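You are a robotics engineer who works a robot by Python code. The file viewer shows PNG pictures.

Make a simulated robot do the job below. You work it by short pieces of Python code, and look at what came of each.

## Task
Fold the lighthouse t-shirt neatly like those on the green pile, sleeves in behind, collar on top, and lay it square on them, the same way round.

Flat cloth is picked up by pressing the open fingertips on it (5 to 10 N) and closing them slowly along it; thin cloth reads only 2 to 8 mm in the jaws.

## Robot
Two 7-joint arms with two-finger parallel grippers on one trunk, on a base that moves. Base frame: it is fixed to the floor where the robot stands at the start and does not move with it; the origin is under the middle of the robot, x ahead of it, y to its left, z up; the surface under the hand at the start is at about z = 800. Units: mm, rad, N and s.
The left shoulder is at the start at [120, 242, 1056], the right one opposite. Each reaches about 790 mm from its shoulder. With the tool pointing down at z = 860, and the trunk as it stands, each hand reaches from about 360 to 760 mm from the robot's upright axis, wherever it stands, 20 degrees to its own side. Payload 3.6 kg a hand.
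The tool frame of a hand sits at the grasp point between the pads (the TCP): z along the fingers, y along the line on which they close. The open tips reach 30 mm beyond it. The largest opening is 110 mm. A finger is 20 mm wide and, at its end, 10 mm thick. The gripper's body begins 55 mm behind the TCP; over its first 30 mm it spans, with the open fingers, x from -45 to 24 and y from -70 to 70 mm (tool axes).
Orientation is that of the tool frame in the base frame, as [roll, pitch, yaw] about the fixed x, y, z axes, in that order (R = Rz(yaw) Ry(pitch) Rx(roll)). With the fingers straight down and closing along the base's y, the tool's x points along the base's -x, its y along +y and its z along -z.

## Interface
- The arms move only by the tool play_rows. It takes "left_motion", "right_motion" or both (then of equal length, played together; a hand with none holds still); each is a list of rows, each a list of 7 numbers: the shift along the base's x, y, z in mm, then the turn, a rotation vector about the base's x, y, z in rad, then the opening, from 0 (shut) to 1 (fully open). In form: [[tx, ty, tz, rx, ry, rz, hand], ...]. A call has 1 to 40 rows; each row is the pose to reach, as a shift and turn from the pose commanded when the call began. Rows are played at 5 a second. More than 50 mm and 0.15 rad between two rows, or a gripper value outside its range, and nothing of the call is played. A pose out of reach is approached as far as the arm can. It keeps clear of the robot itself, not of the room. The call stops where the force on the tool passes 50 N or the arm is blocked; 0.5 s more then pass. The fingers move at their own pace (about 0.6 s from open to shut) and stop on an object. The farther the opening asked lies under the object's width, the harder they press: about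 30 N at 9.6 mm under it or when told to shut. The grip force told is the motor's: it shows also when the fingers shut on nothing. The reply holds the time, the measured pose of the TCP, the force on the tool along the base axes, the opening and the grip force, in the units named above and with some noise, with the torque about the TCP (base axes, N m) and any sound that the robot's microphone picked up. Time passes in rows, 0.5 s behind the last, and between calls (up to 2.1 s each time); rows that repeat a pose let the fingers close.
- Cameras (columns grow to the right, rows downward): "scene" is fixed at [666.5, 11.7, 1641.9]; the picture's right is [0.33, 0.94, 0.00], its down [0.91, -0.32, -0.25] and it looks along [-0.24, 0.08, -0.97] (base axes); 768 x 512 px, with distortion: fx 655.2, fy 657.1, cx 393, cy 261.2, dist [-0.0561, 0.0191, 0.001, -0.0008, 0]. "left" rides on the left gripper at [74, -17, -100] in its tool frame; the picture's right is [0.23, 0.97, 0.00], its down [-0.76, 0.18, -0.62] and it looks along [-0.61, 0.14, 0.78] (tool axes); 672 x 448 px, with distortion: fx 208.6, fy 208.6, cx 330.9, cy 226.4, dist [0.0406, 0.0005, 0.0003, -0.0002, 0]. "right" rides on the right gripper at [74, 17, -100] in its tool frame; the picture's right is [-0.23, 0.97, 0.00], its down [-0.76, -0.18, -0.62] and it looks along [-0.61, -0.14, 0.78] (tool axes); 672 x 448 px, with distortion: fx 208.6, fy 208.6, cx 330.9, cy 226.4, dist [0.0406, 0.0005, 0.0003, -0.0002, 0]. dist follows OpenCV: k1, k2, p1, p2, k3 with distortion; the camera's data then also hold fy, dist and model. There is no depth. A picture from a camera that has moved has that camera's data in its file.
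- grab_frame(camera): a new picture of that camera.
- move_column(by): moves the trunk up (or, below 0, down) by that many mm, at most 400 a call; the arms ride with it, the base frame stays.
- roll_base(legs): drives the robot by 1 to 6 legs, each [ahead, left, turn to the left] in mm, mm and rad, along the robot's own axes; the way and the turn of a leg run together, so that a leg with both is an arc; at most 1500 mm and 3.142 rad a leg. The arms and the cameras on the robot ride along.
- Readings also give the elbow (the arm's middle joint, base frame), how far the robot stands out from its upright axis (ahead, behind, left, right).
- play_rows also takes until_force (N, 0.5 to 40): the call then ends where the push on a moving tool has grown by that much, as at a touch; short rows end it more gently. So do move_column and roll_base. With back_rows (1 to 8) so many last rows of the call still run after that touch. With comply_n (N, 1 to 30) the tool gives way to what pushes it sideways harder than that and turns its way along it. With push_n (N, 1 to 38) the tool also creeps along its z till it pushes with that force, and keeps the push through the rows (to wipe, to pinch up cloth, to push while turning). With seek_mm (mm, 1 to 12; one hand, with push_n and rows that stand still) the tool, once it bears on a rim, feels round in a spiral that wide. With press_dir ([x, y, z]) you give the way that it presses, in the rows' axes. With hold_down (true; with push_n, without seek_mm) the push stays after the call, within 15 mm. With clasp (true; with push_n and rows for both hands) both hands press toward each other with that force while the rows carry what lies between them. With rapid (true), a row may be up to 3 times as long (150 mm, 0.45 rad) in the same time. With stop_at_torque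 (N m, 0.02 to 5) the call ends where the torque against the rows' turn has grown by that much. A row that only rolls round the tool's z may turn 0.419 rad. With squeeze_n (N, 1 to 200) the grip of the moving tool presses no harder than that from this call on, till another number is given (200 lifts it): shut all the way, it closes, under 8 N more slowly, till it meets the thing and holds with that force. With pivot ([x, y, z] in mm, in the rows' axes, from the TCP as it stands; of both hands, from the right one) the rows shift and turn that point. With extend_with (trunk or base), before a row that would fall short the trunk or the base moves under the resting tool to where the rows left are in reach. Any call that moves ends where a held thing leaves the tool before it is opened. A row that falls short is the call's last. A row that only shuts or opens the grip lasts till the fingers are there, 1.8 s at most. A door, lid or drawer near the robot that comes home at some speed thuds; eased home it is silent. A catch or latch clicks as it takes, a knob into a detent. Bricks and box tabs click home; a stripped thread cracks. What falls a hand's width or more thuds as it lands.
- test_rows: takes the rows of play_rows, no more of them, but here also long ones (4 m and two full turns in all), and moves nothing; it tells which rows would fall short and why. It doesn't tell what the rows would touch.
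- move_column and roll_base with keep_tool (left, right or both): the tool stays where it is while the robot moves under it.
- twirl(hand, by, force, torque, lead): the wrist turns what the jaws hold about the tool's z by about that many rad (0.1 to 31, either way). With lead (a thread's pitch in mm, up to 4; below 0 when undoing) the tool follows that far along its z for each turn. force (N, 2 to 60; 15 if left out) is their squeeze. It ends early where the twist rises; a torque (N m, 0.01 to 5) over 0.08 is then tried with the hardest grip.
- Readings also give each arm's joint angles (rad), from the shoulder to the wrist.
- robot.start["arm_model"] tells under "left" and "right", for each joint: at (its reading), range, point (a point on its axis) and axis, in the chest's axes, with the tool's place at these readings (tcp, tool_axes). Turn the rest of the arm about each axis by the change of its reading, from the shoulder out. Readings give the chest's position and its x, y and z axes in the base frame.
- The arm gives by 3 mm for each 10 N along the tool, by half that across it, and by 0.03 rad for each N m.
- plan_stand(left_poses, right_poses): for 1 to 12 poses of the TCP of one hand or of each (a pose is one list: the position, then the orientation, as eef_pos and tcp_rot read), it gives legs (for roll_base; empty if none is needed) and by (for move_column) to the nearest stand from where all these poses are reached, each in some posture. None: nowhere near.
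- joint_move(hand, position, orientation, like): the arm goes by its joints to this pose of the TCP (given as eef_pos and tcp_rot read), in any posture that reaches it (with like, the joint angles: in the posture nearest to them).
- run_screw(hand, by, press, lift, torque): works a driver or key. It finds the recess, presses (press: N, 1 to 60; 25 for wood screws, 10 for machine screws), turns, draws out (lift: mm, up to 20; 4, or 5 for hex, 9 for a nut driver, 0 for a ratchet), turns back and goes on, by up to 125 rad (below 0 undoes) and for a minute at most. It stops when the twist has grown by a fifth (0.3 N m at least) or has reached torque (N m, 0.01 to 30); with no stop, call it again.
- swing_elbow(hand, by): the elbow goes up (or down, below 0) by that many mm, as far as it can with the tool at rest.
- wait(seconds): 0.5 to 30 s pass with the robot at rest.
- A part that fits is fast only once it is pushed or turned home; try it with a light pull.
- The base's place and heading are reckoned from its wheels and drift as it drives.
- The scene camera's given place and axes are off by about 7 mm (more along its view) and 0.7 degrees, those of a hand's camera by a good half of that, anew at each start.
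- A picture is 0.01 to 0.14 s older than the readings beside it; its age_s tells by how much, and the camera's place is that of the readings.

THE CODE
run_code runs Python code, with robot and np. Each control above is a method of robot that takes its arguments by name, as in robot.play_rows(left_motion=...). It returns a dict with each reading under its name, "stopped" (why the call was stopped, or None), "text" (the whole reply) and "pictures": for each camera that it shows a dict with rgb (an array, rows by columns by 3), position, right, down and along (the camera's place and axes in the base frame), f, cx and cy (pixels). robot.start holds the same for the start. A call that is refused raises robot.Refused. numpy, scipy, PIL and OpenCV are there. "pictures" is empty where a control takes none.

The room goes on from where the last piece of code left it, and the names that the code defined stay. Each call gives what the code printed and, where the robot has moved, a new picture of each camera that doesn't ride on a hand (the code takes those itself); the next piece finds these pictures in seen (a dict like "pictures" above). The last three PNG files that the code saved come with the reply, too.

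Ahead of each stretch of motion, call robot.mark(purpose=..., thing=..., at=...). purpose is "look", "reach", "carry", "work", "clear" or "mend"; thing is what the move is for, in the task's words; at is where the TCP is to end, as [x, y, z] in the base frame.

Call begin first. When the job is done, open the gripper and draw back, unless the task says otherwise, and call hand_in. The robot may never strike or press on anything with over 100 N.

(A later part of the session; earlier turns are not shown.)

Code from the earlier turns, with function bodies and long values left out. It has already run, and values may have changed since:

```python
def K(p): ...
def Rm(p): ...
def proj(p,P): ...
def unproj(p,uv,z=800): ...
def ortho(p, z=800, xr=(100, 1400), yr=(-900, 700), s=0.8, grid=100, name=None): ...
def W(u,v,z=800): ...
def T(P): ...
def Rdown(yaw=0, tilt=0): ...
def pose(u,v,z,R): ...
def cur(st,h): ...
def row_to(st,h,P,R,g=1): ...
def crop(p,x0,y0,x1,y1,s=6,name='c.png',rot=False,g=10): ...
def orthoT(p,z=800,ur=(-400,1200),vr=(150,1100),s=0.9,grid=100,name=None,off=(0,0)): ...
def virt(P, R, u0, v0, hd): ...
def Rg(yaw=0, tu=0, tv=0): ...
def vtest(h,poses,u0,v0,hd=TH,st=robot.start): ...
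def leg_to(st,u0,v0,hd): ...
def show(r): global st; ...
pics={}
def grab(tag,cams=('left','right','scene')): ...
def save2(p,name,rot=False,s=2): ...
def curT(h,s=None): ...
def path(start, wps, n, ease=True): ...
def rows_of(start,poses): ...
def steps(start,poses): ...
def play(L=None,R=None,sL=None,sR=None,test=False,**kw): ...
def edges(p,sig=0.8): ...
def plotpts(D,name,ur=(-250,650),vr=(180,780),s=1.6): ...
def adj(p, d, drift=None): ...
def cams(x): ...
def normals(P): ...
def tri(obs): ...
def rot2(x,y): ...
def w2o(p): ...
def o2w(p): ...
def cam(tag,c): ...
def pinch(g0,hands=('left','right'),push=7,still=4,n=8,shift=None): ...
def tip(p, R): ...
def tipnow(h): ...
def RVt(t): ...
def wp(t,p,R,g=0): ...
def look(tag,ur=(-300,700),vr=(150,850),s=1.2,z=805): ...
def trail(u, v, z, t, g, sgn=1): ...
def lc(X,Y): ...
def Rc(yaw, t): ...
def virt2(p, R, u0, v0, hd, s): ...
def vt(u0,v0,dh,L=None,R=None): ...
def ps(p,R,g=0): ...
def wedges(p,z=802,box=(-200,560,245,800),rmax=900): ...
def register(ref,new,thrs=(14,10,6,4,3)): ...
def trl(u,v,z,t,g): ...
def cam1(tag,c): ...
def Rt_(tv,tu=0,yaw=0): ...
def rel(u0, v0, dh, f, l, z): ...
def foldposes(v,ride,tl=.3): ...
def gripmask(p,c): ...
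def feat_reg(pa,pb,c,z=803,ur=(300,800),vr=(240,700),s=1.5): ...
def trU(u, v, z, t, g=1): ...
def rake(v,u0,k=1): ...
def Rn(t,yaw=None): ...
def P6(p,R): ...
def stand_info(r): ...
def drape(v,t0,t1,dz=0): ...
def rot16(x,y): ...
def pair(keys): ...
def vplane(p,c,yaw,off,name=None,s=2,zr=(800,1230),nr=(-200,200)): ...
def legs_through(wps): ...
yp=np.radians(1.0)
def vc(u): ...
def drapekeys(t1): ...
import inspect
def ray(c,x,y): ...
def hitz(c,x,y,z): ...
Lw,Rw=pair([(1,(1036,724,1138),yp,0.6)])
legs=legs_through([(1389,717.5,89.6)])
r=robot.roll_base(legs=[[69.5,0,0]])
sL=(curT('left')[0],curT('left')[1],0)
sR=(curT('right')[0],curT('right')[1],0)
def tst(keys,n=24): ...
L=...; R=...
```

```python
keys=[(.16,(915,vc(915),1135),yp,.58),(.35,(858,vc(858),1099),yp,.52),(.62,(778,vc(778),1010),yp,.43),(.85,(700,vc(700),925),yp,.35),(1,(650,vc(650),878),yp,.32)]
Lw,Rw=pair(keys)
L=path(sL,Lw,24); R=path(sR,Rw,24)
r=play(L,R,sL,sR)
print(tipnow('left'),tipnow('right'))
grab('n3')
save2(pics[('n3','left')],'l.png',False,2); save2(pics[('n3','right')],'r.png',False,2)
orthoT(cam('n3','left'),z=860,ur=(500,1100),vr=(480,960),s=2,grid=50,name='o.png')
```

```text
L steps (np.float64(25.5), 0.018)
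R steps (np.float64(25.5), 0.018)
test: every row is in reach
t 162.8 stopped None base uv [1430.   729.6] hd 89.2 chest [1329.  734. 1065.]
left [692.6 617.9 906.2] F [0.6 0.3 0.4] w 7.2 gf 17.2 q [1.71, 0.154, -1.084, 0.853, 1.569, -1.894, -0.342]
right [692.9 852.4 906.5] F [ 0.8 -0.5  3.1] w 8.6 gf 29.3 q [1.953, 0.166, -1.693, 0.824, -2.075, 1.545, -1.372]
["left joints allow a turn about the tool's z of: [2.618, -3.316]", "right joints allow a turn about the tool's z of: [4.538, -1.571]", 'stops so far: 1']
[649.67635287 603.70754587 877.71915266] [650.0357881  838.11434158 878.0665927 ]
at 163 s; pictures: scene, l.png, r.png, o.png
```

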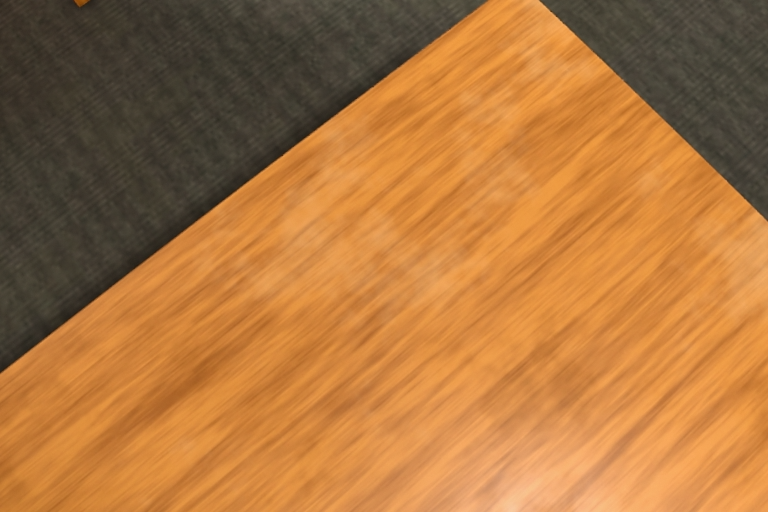

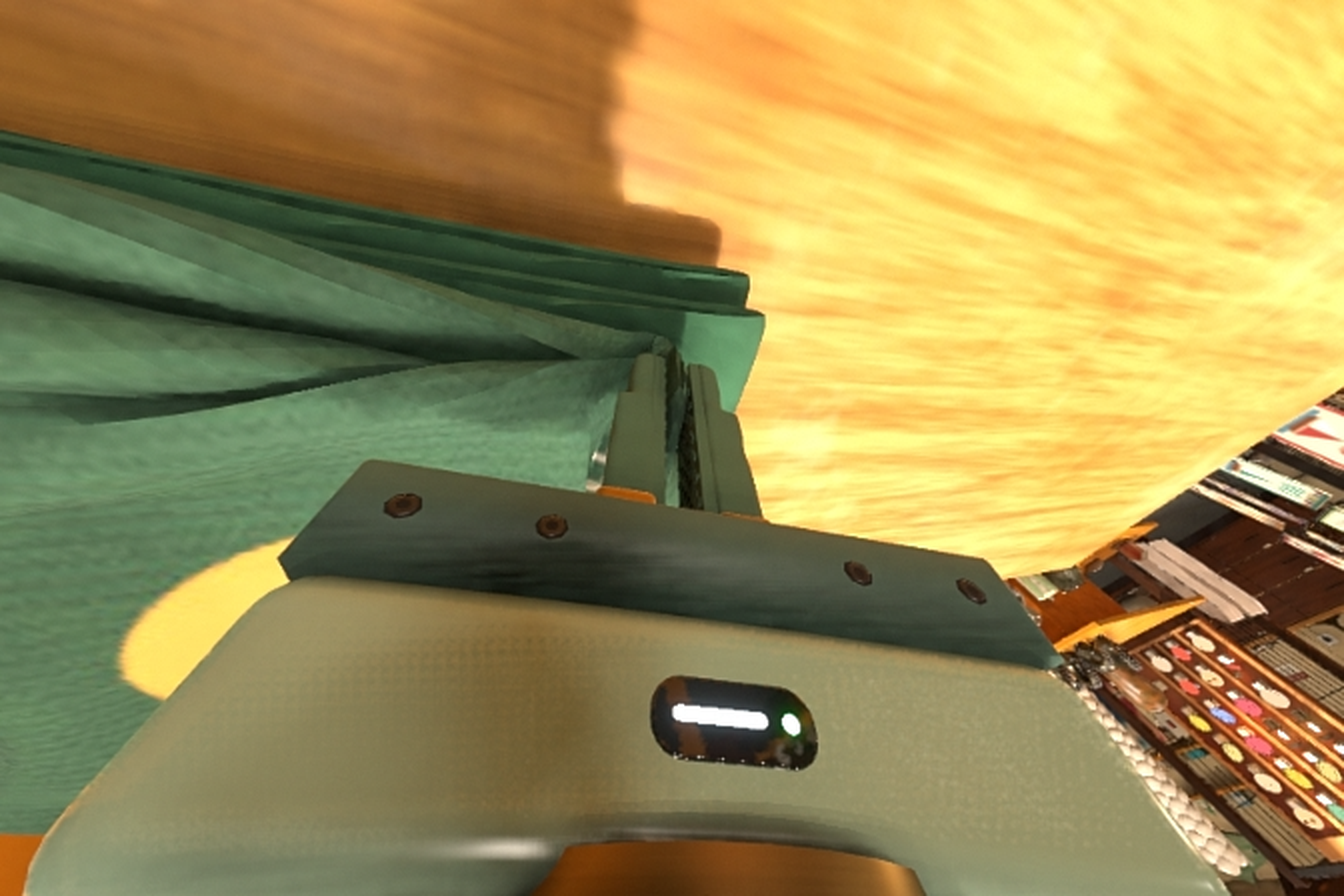

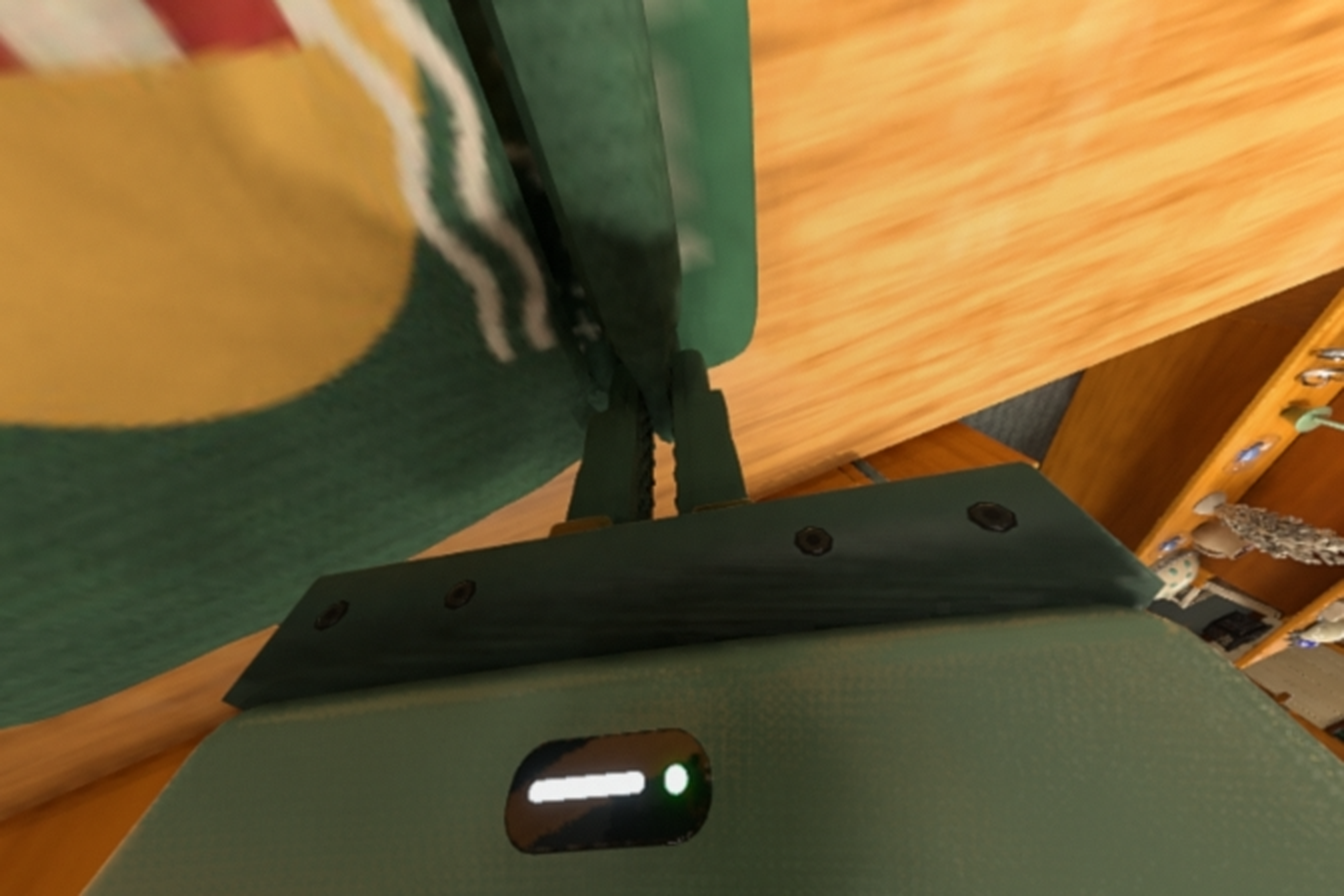

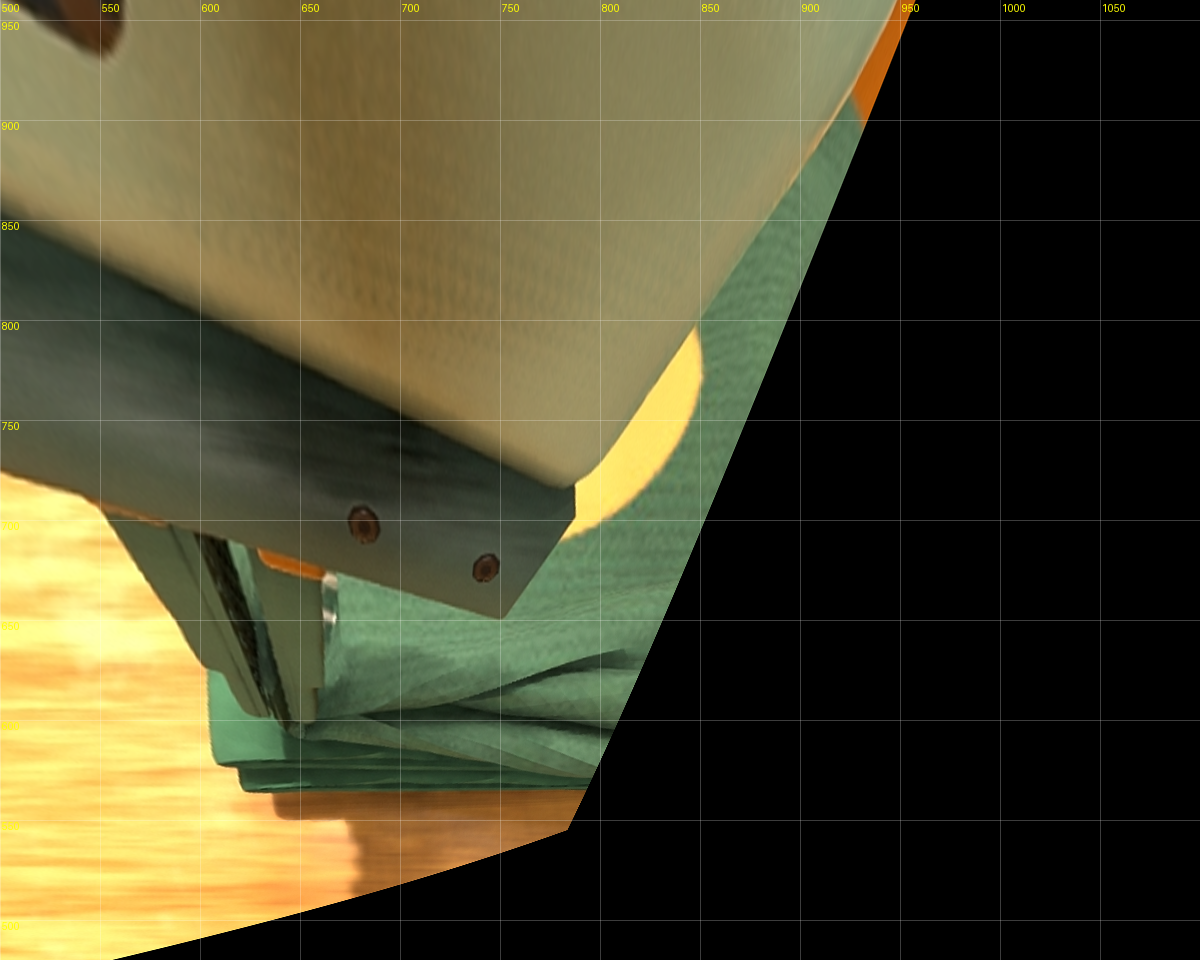

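```python
orthoT(cam('n3','right'),z=875,ur=(550,950),vr=(650,950),s=3,grid=50,name='o1.png')
orthoT(cam('n3','right'),z=846,ur=(550,950),vr=(650,950),s=3,grid=50,name='o2.png')
orthoT(cam('n3','left'),z=846,ur=(550,950),vr=(520,820),s=3,grid=50,name='o3.png')
for h in('left','right'): print(h,np.round(T(cam('n3',h)['position'])))
```

```text
left [ 712.  528. 1000.]
right [ 677.  767. 1007.]
at 163 s; pictures: o1.png, o2.png, o3.png
```

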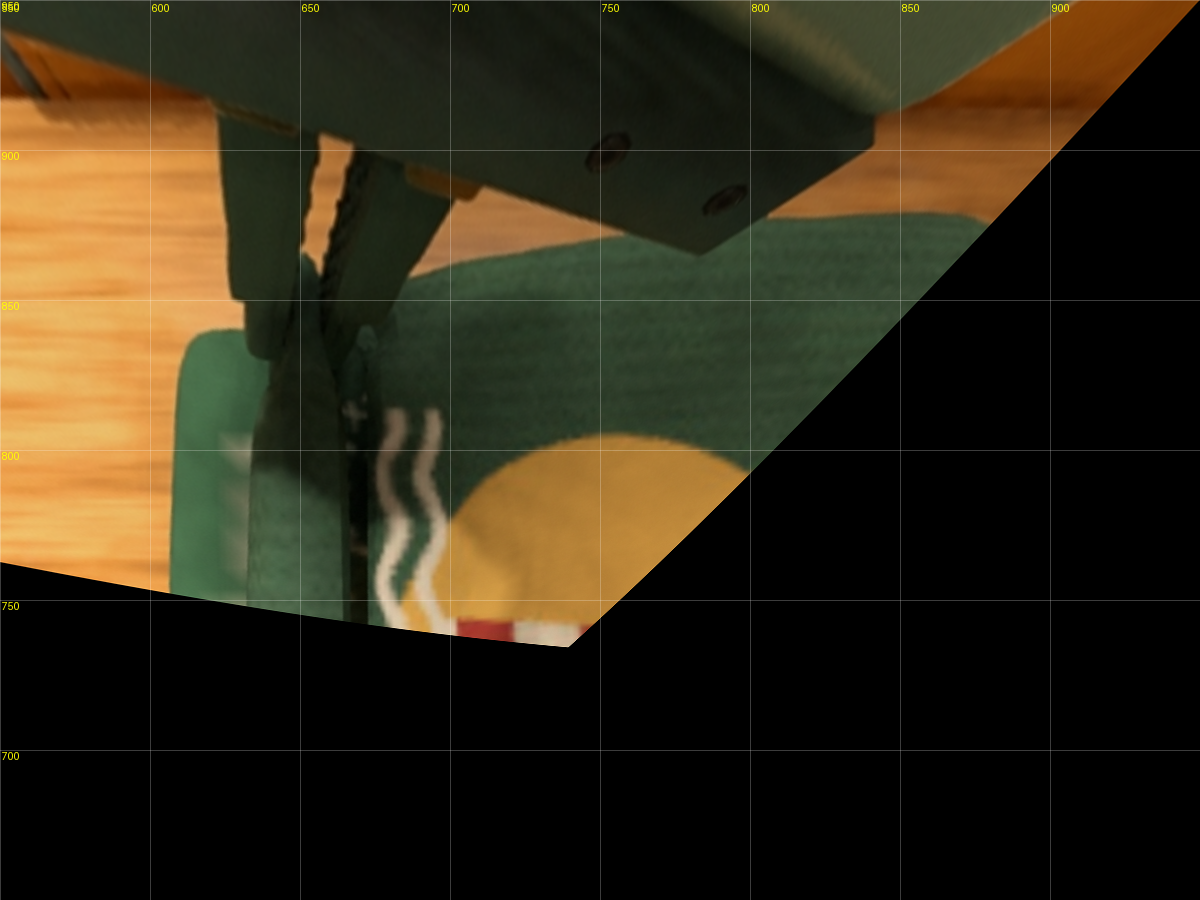

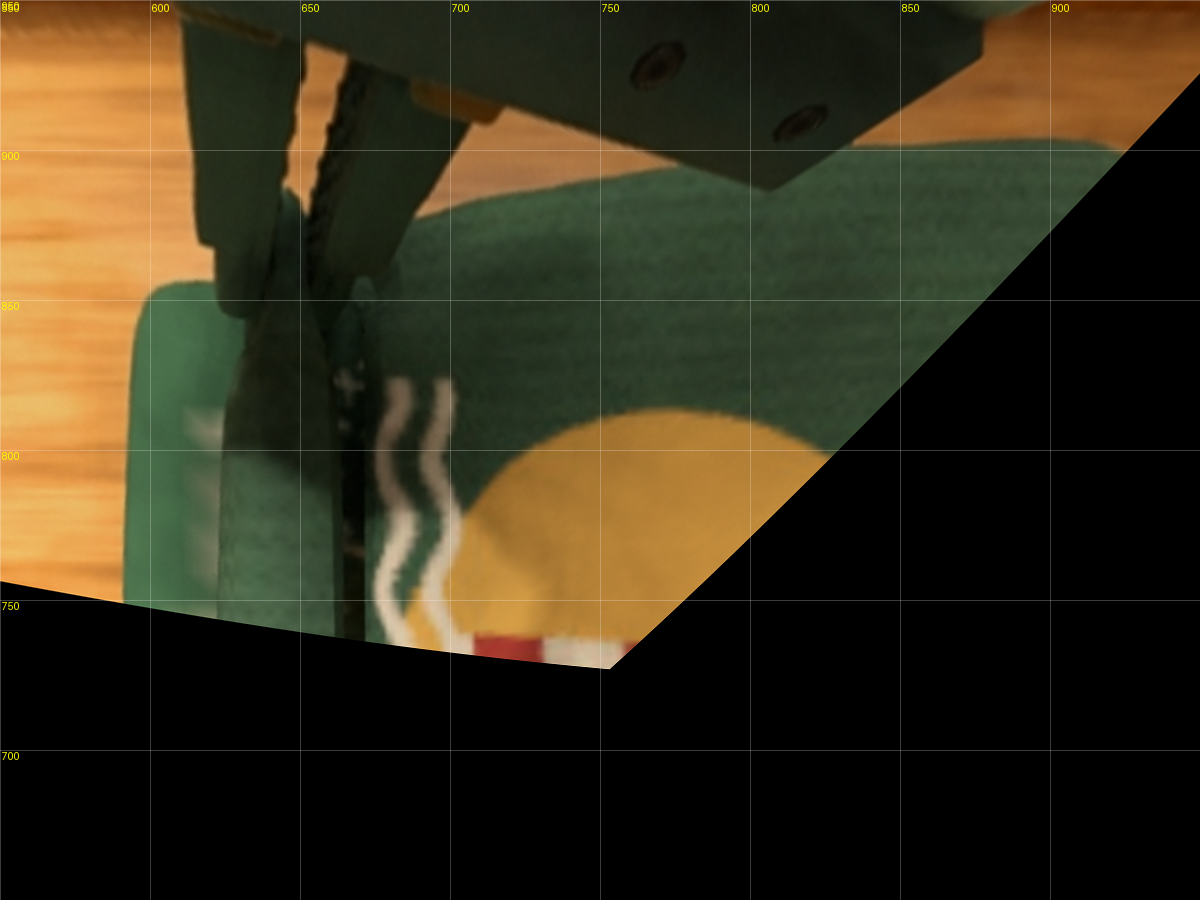

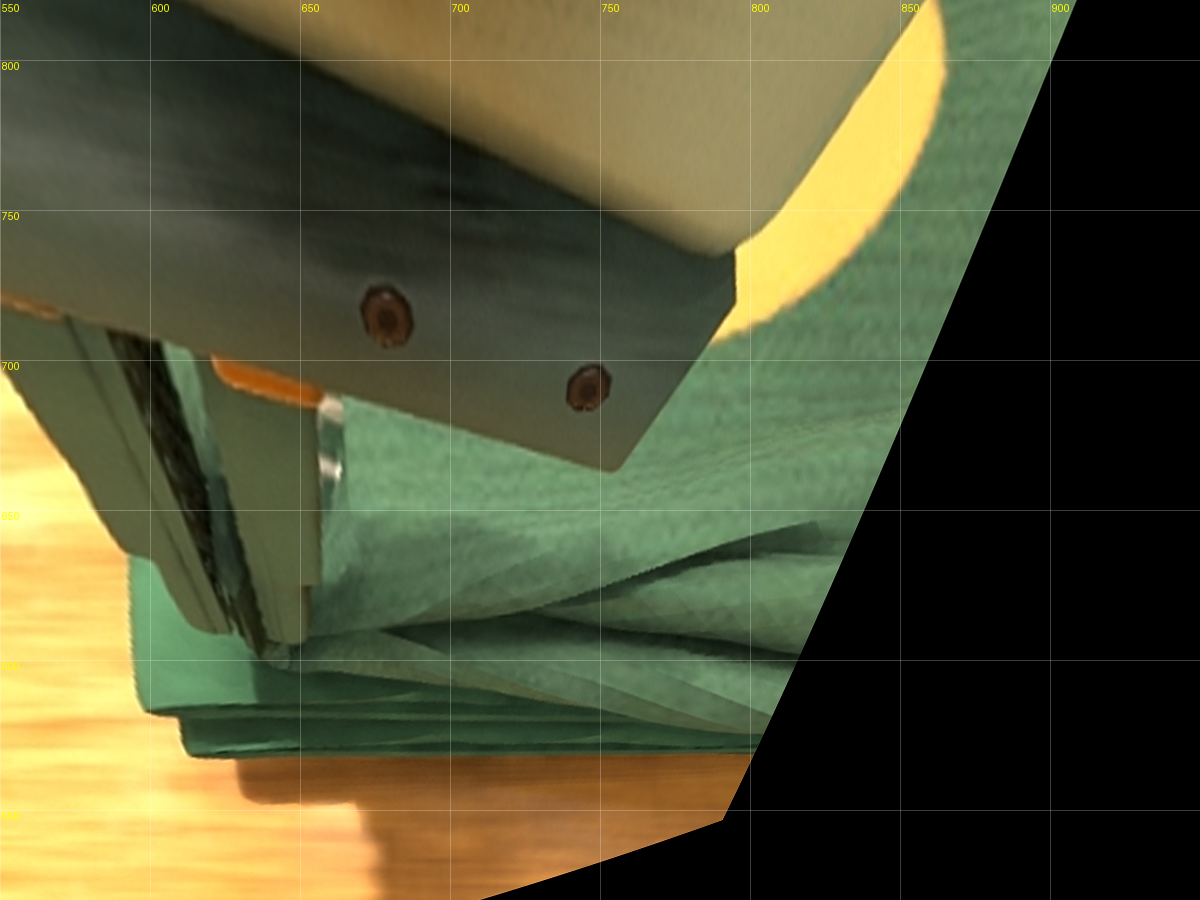

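```python
sL=(curT('left')[0],curT('left')[1],0); sR=(curT('right')[0],curT('right')[1],0)
Lw,Rw=pair([(1,(631,719,878),yp,.32)])
L=path(sL,Lw,4); R=path(sR,Rw,4)
r=play(L,R,sL,sR)
print(tipnow('left'),tipnow('right'))
grab('n4')
save2(pics[('n4','left')],'l.png',False,2)
orthoT(cam('n4','right'),z=875,ur=(550,950),vr=(650,950),s=3,grid=50,name='o1.png')
orthoT(cam('n4','left'),z=875,ur=(550,950),vr=(520,900),s=3,grid=50,name='o3.png')
for h in('left','right'): print(h,np.round(T(cam('n4',h)['position'])))
```

```text
L steps (np.float64(5.0), 0.001)
R steps (np.float64(6.4), 0.002)
test: every row is in reach
t 164.4 stopped None base uv [1430.   729.6] hd 89.2 chest [1329.  734. 1065.]
left [677.1 616.  905.6] F [ 1.2 -0.   0.8] w 7.2 gf 17.3 q [1.745, 0.087, -1.075, 0.681, 1.529, -1.822, -0.463]
right [668.7 850.8 907. ] F [ 2.  -0.2  3.1] w 8.6 gf 29.5 q [1.929, -0.007, -1.684, 0.452, -2.025, 1.552, -1.59]
["left joints allow a turn about the tool's z of: [2.443, -3.491]", "right joints allow a turn about the tool's z of: [4.712, -1.396]", 'stops so far: 1']
[634.13267988 601.8117004  877.11915266] [626.05468068 836.4919878  878.48167909]
left [ 696.  527. 1002.]
right [ 655.  765. 1006.]
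at 164 s; pictures: scene, l.png, o1.png, o3.png
```

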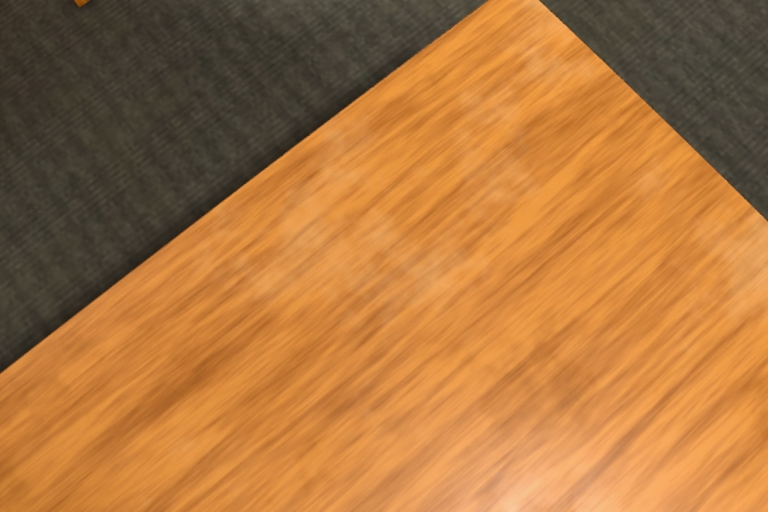

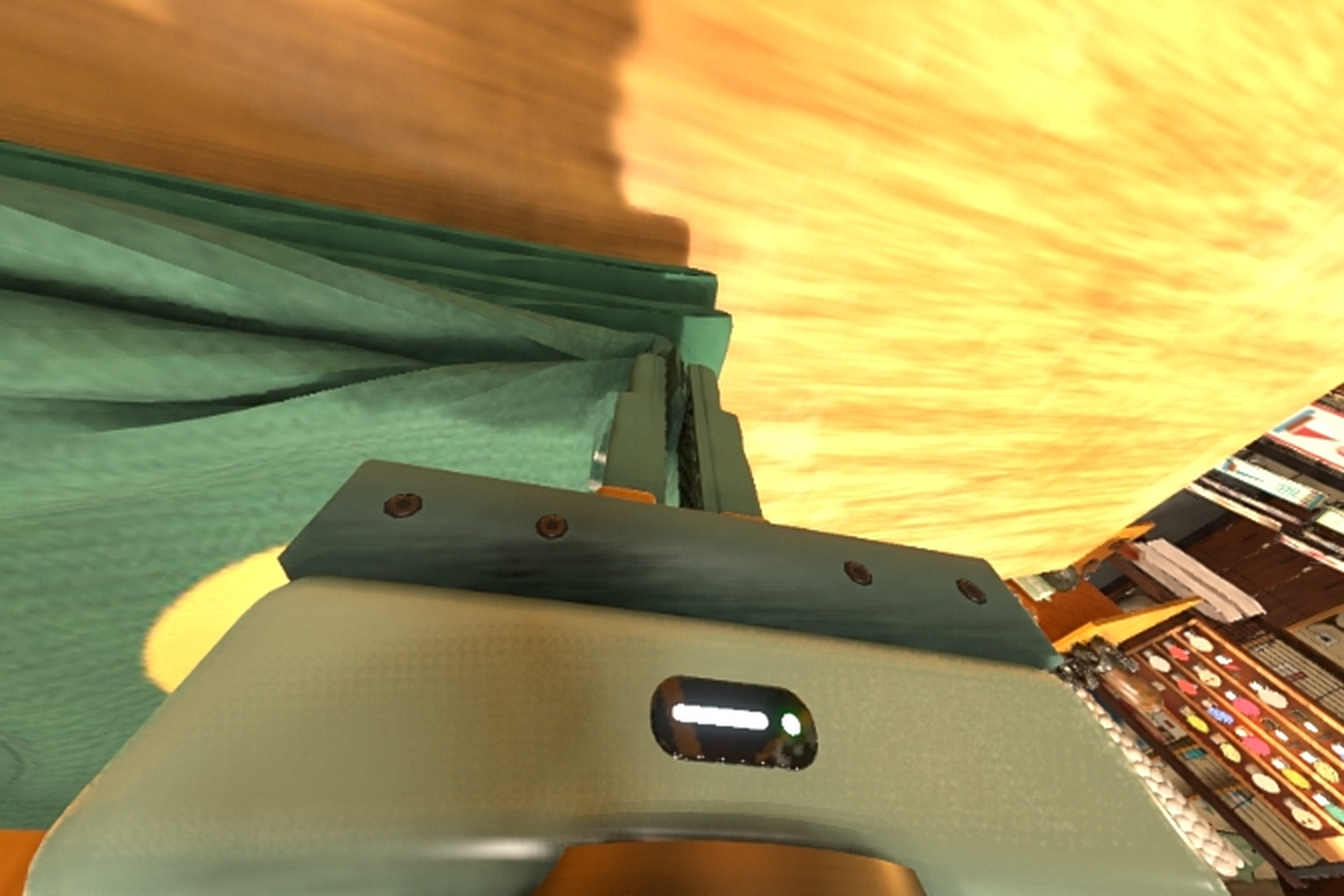

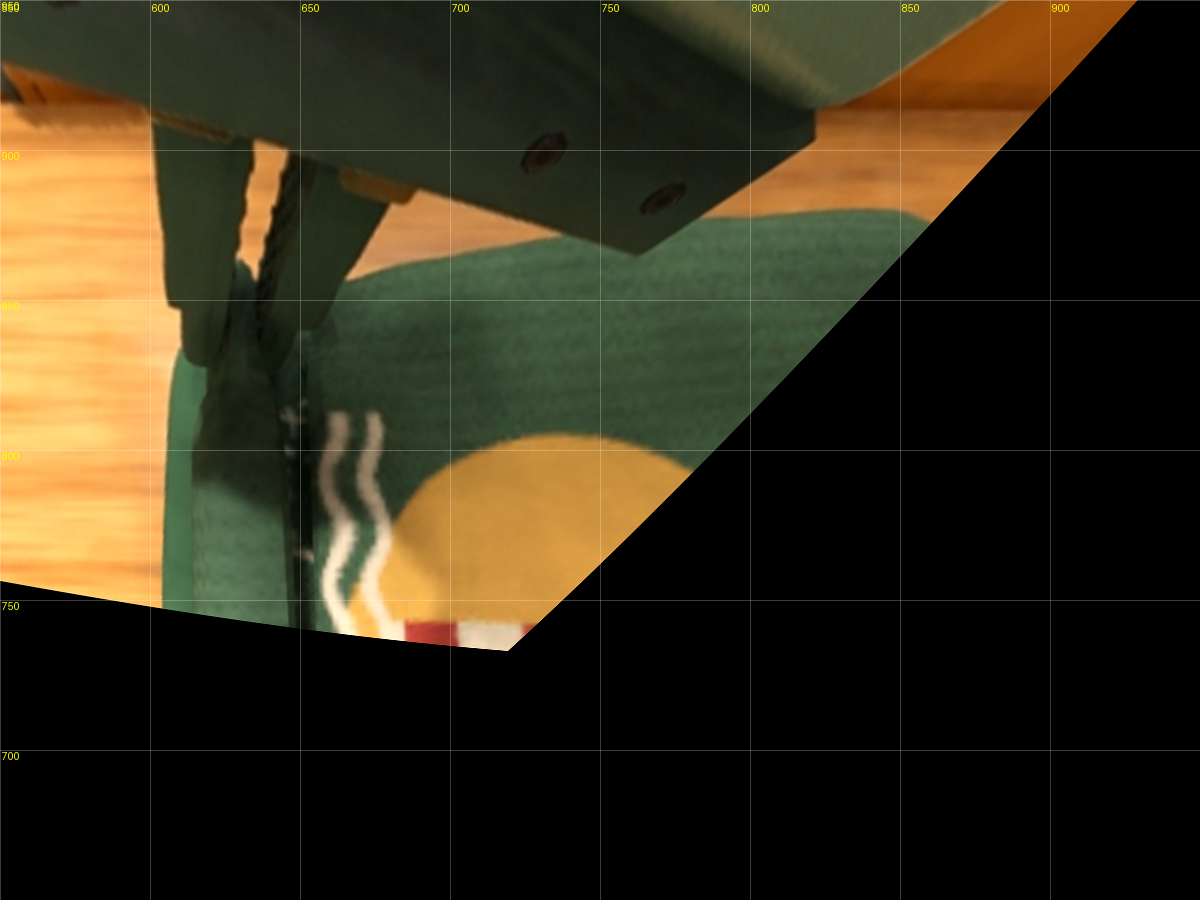

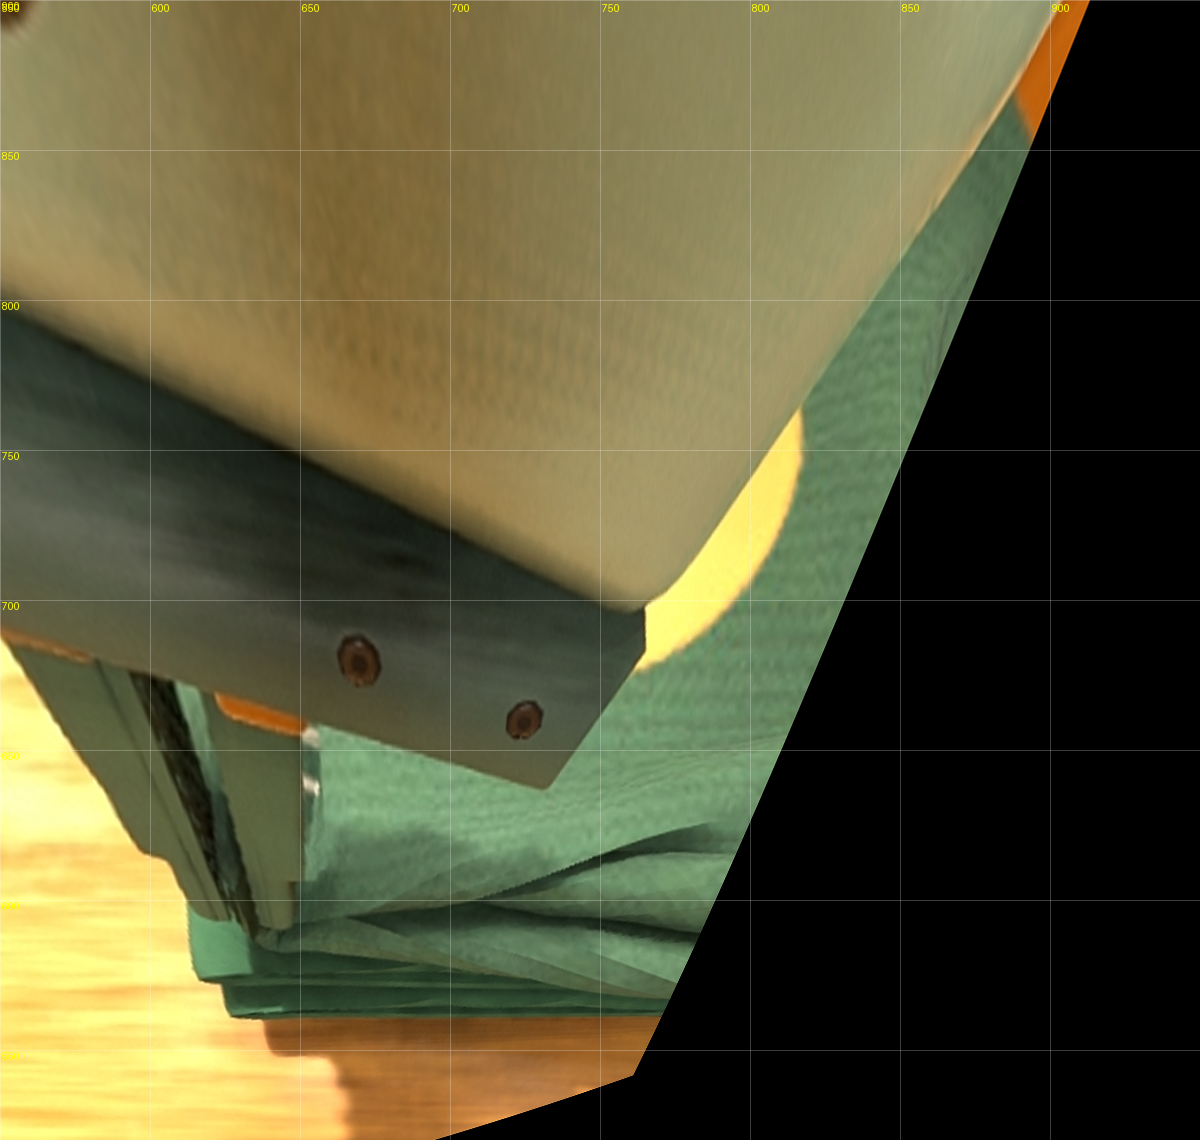

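```python
robot.mark(purpose='clear',thing='folded lighthouse t-shirt on the green pile',at=[float(x) for x in w2o(W(660,720,1010))])
sL=(curT('left')[0],curT('left')[1],0); sR=(curT('right')[0],curT('right')[1],0)
def withg(ws,gs): return [tuple(w[:-1])+(g,) for w,g in zip(ws,gs)]
Lw,Rw=pair([(.2,(629,719,895),yp,.34),(.45,(628,719,930),yp,.36),(1,(665,719,1010),yp,.36)])
print(Lw[0])
Lw=withg(Lw,[.3,.55,1]); Rw=withg(Rw,[.3,.55,1])
s1L=(sL[0],sL[1],.2); s1R=(sR[0],sR[1],.2)
L=[s1L]+path(s1L,Lw,9); R=[s1R]+path(s1R,Rw,9)
print(np.round(rows_of(sL,L),2))
play(L,R,sL,sR,test=True)
```

```text
(0.2, array([674.58866352, 616.07347511, 923.28263997]), Rotation.from_matrix(array([[-9.25870585e-01, -3.56211165e-01, -1.26005025e-01],
                            [-3.77840787e-01,  8.72868814e-01,  3.08765889e-01],
                            [ 6.93889390e-17,  3.33487092e-01, -9.42754666e-01]])), 0)
[[ 0.0000e+00  0.0000e+00  0.0000e+00  0.0000e+00  0.0000e+00  0.0000e+00
   2.0000e-01]
 [-4.0000e-01  1.0800e+00  5.1300e+00  1.0000e-02  0.0000e+00  0.0000e+00
   2.3000e-01]
 [-8.2000e-01  2.2000e+00  1.4480e+01  2.0000e-02  1.0000e-02  0.0000e+00
   2.8000e-01]
 [-9.6000e-01  2.5900e+00  2.9340e+01  3.0000e-02  1.0000e-02  0.0000e+00
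   3.9000e-01]
 [-1.0200e+00  2.7600e+00  4.9510e+01  4.0000e-02  2.0000e-02  0.0000e+00
   5.3000e-01]
 [-2.2000e-01  7.2000e-01  6.9670e+01  4.0000e-02  2.0000e-02  0.0000e+00
   6.5000e-01]
 [ 2.3800e+00 -5.9700e+00  8.9380e+01  4.0000e-02  2.0000e-02  0.0000e+00
   7.6000e-01]
 [ 5.9900e+00 -1.5250e+01  1.0736e+02  4.0000e-02  2.0000e-02  0.0000e+00
   8.6000e-01]
 [ 9.6200e+00 -2.4600e+01  1.2221e+02  4.0000e-02  2.0000e-02  0.0000e+00
   9.4000e-01]
 [ 1.2390e+01 -3.1720e+01  1.3248e+02  4.0000e-02  2.0000e-02  0.0000e+00
   1.0000e+00]]
L steps (np.float64(21.0), 0.011)
R steps (np.float64(21.0), 0.012)
test: every row is in reach
at 164 s; pictures: scene
```

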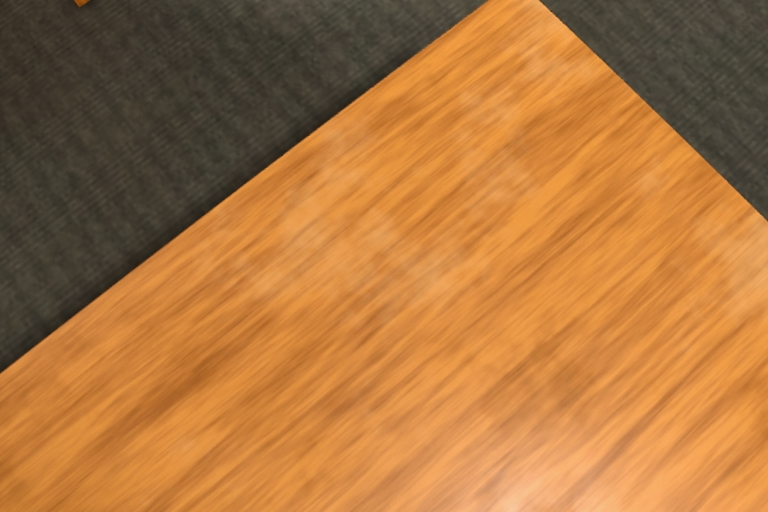

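```python
r=play(L,R,sL,sR)
print(tipnow('left'),tipnow('right'))
grab('n5')
save2(pics[('n5','left')],'l.png',False,2); save2(pics[('n5','right')],'r.png',False,2)
orthoT(cam('n5','left'),z=870,ur=(520,1020),vr=(500,940),s=2.4,grid=50,name='o3.png')
for h in('left','right'): print(h,np.round(T(cam('n5',h)['position'])))
```

```text
L steps (np.float64(21.0), 0.011)
R steps (np.float64(21.0), 0.012)
test: every row is in reach
t 171.9 stopped None base uv [1429.9  729.7] hd 89.2 chest [1329.  734. 1065.]
left [ 709.2  614.3 1038.4] F [ 0.7 -0.7 -0.3] w 110.2 gf 0.0 q [1.908, 0.148, -0.991, 0.887, 1.761, -2.206, -0.175]
right [ 707.3  850.6 1037.2] F [-0.5 -0.4  0. ] w 110.0 gf 0.0 q [2.189, 0.159, -1.703, 0.817, -2.023, 1.74, -1.48]
["left joints allow a turn about the tool's z of: [2.793, -3.316]", "right joints allow a turn about the tool's z of: [4.712, -1.571]", 'stops so far: 1']
[ 665.14710203  599.91155263 1010.31884885] [ 663.30765138  836.26968651 1009.13997645]
left [ 732.  525. 1131.]
right [ 696.  767. 1135.]
at 172 s; pictures: scene, l.png, r.png, o3.png
```

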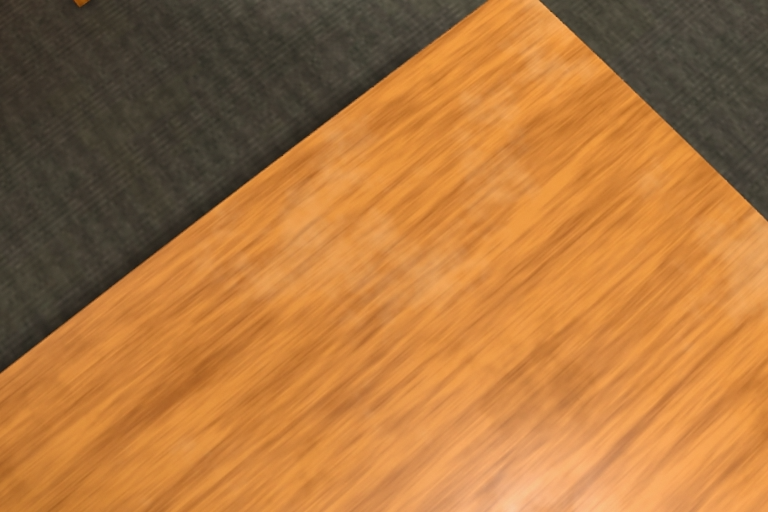

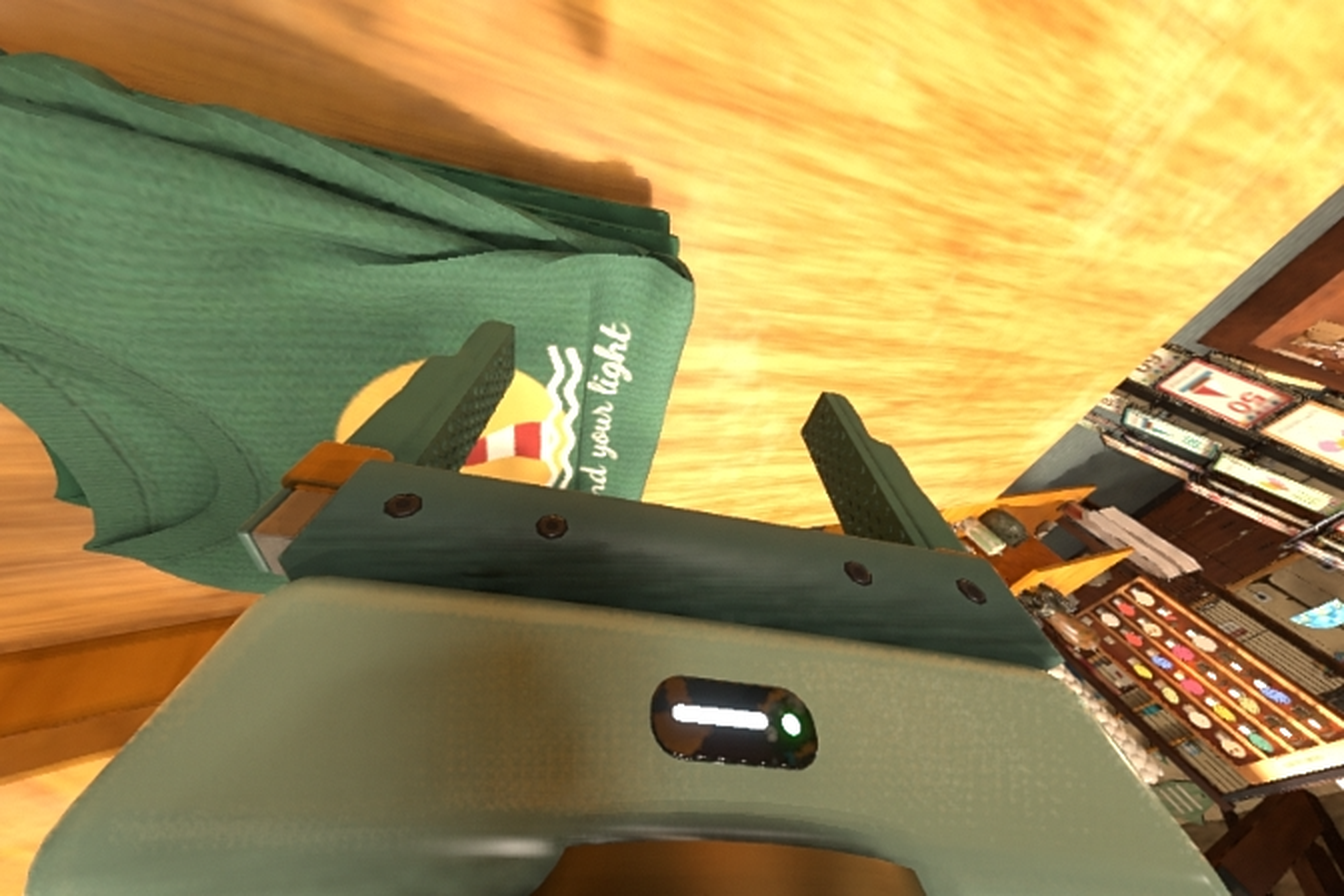

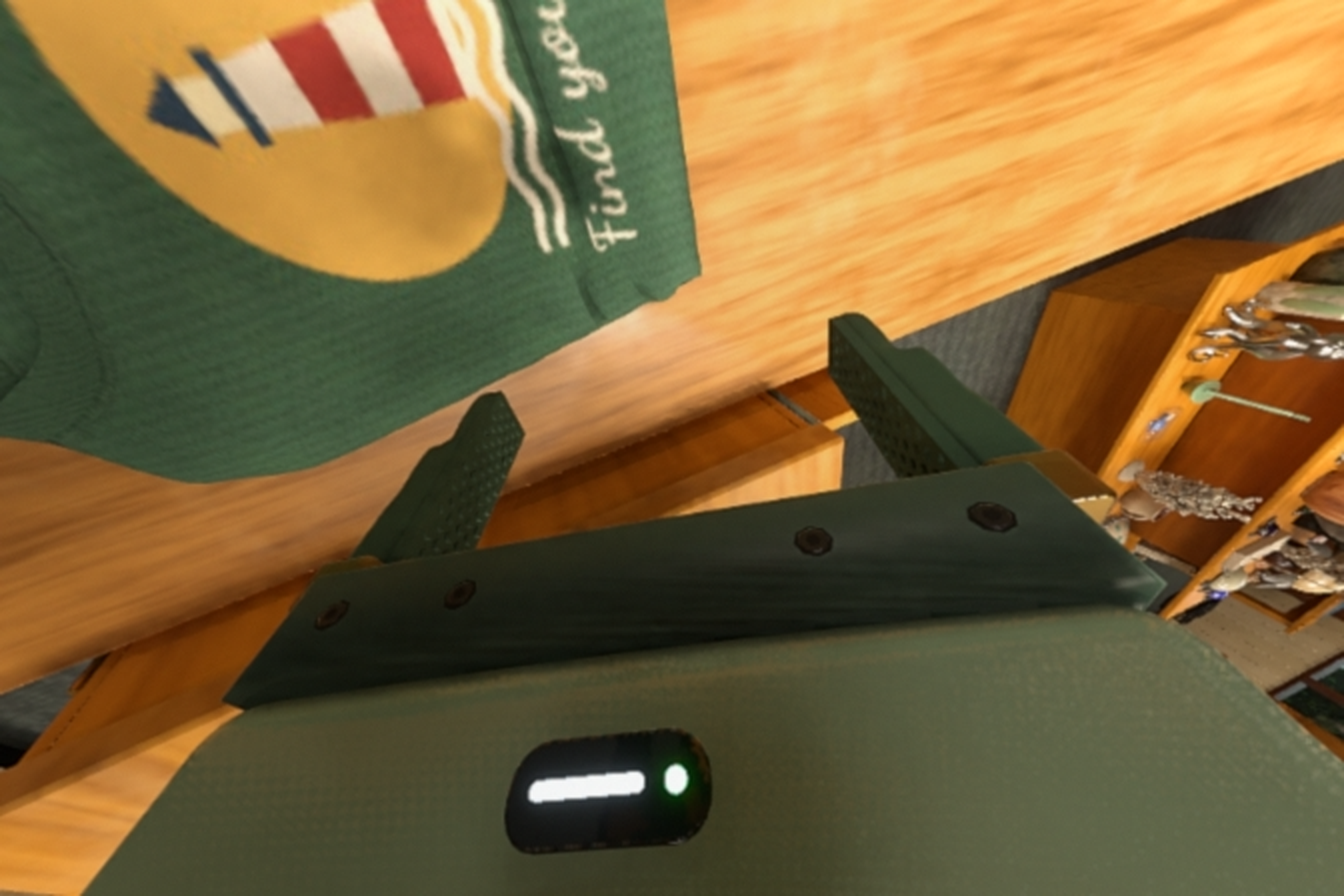

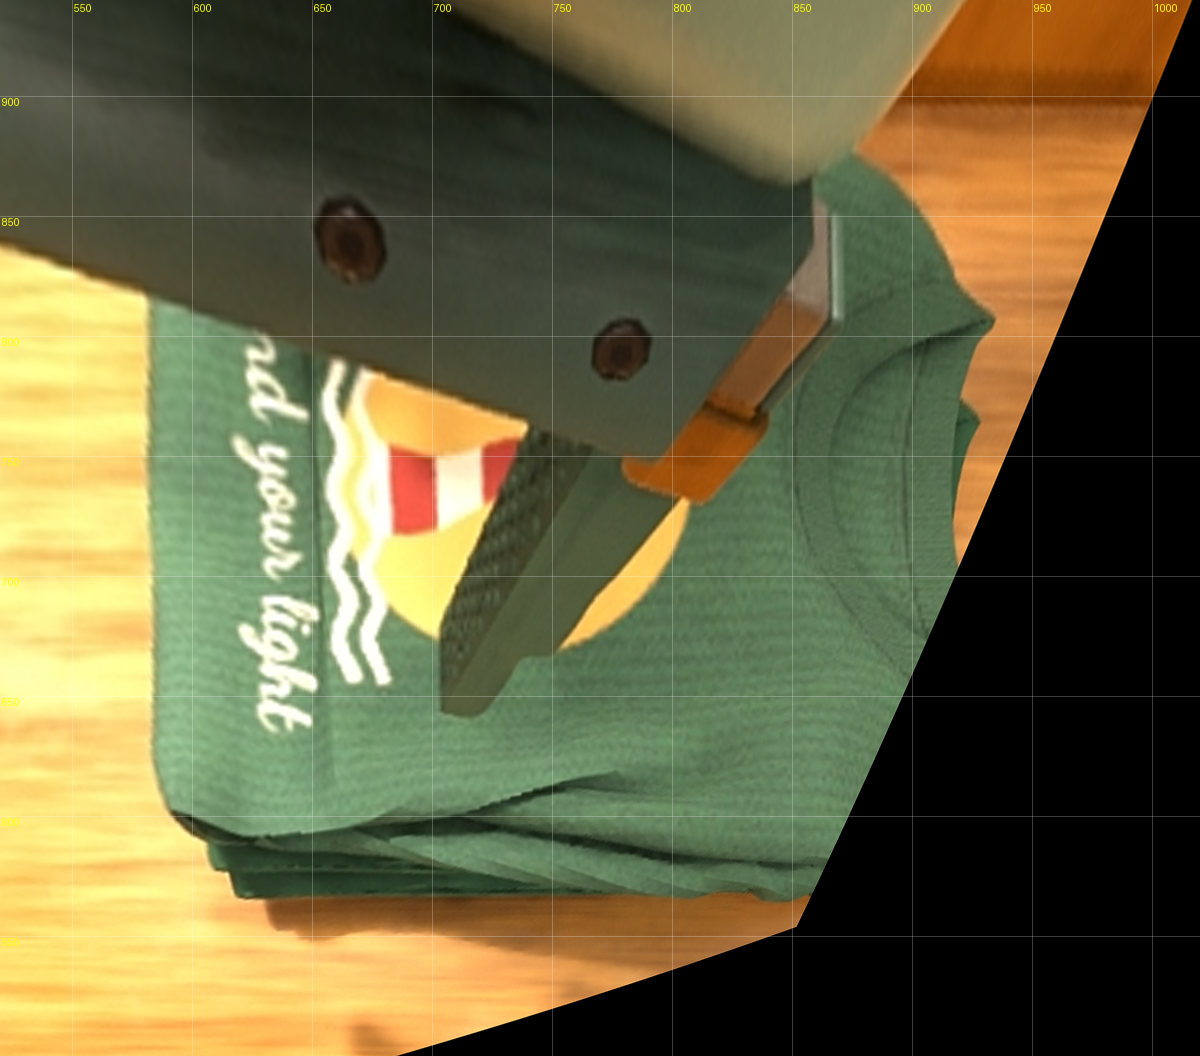

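```python
robot.mark(purpose='clear',thing='folded lighthouse t-shirt on the green pile',at=[float(x) for x in w2o(W(820,720,1110))])
sL=(curT('left')[0],curT('left')[1],1); sR=(curT('right')[0],curT('right')[1],1)
Lw,Rw=pair([(1,(800,719,1085),yp,.36)])
Lw=withg(Lw,[1]); Rw=withg(Rw,[1])
L=path(sL,Lw,7); R=path(sR,Rw,7)
r=play(L,R,sL,sR)
print(tipnow('left'),tipnow('right'))
grab('n6')
save2(pics[('n6','left')],'l.png',False,2); save2(pics[('n6','right')],'r.png',False,2)
orthoT(cam('n6','left'),z=870,ur=(520,1020),vr=(500,940),s=2.4,grid=50,name='o3.png')
for h in('left','right'): print(h,np.round(T(cam('n6',h)['position'])))
```

```text
L steps (np.float64(28.3), 0.0)
R steps (np.float64(28.0), 0.001)
test: every row is in reach
t 174.4 stopped None base uv [1430.   729.6] hd 89.2 chest [1329.  734. 1066.]
left [ 851.   618.6 1110.7] F [-0.5 -0.2 -0.6] w 110.2 gf 0.0 q [2.147, 0.438, -1.227, 1.545, 2.428, -2.431, 0.471]
right [ 843.3  850.6 1114.2] F [-0.4  0.1  0.6] w 110.0 gf 0.0 q [2.41, 0.436, -1.62, 1.487, -2.037, 1.969, -1.194]
["left joints allow a turn about the tool's z of: [3.665, -3.316]", "right joints allow a turn about the tool's z of: [4.538, -1.745]", 'stops so far: 1']
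[ 806.90998211  604.12294551 1082.61884885] [ 799.26187744  836.18948004 1086.16124438]
left [ 874.  528. 1204.]
right [ 831.  765. 1212.]
at 174 s; pictures: scene, l.png, r.png, o3.png
```

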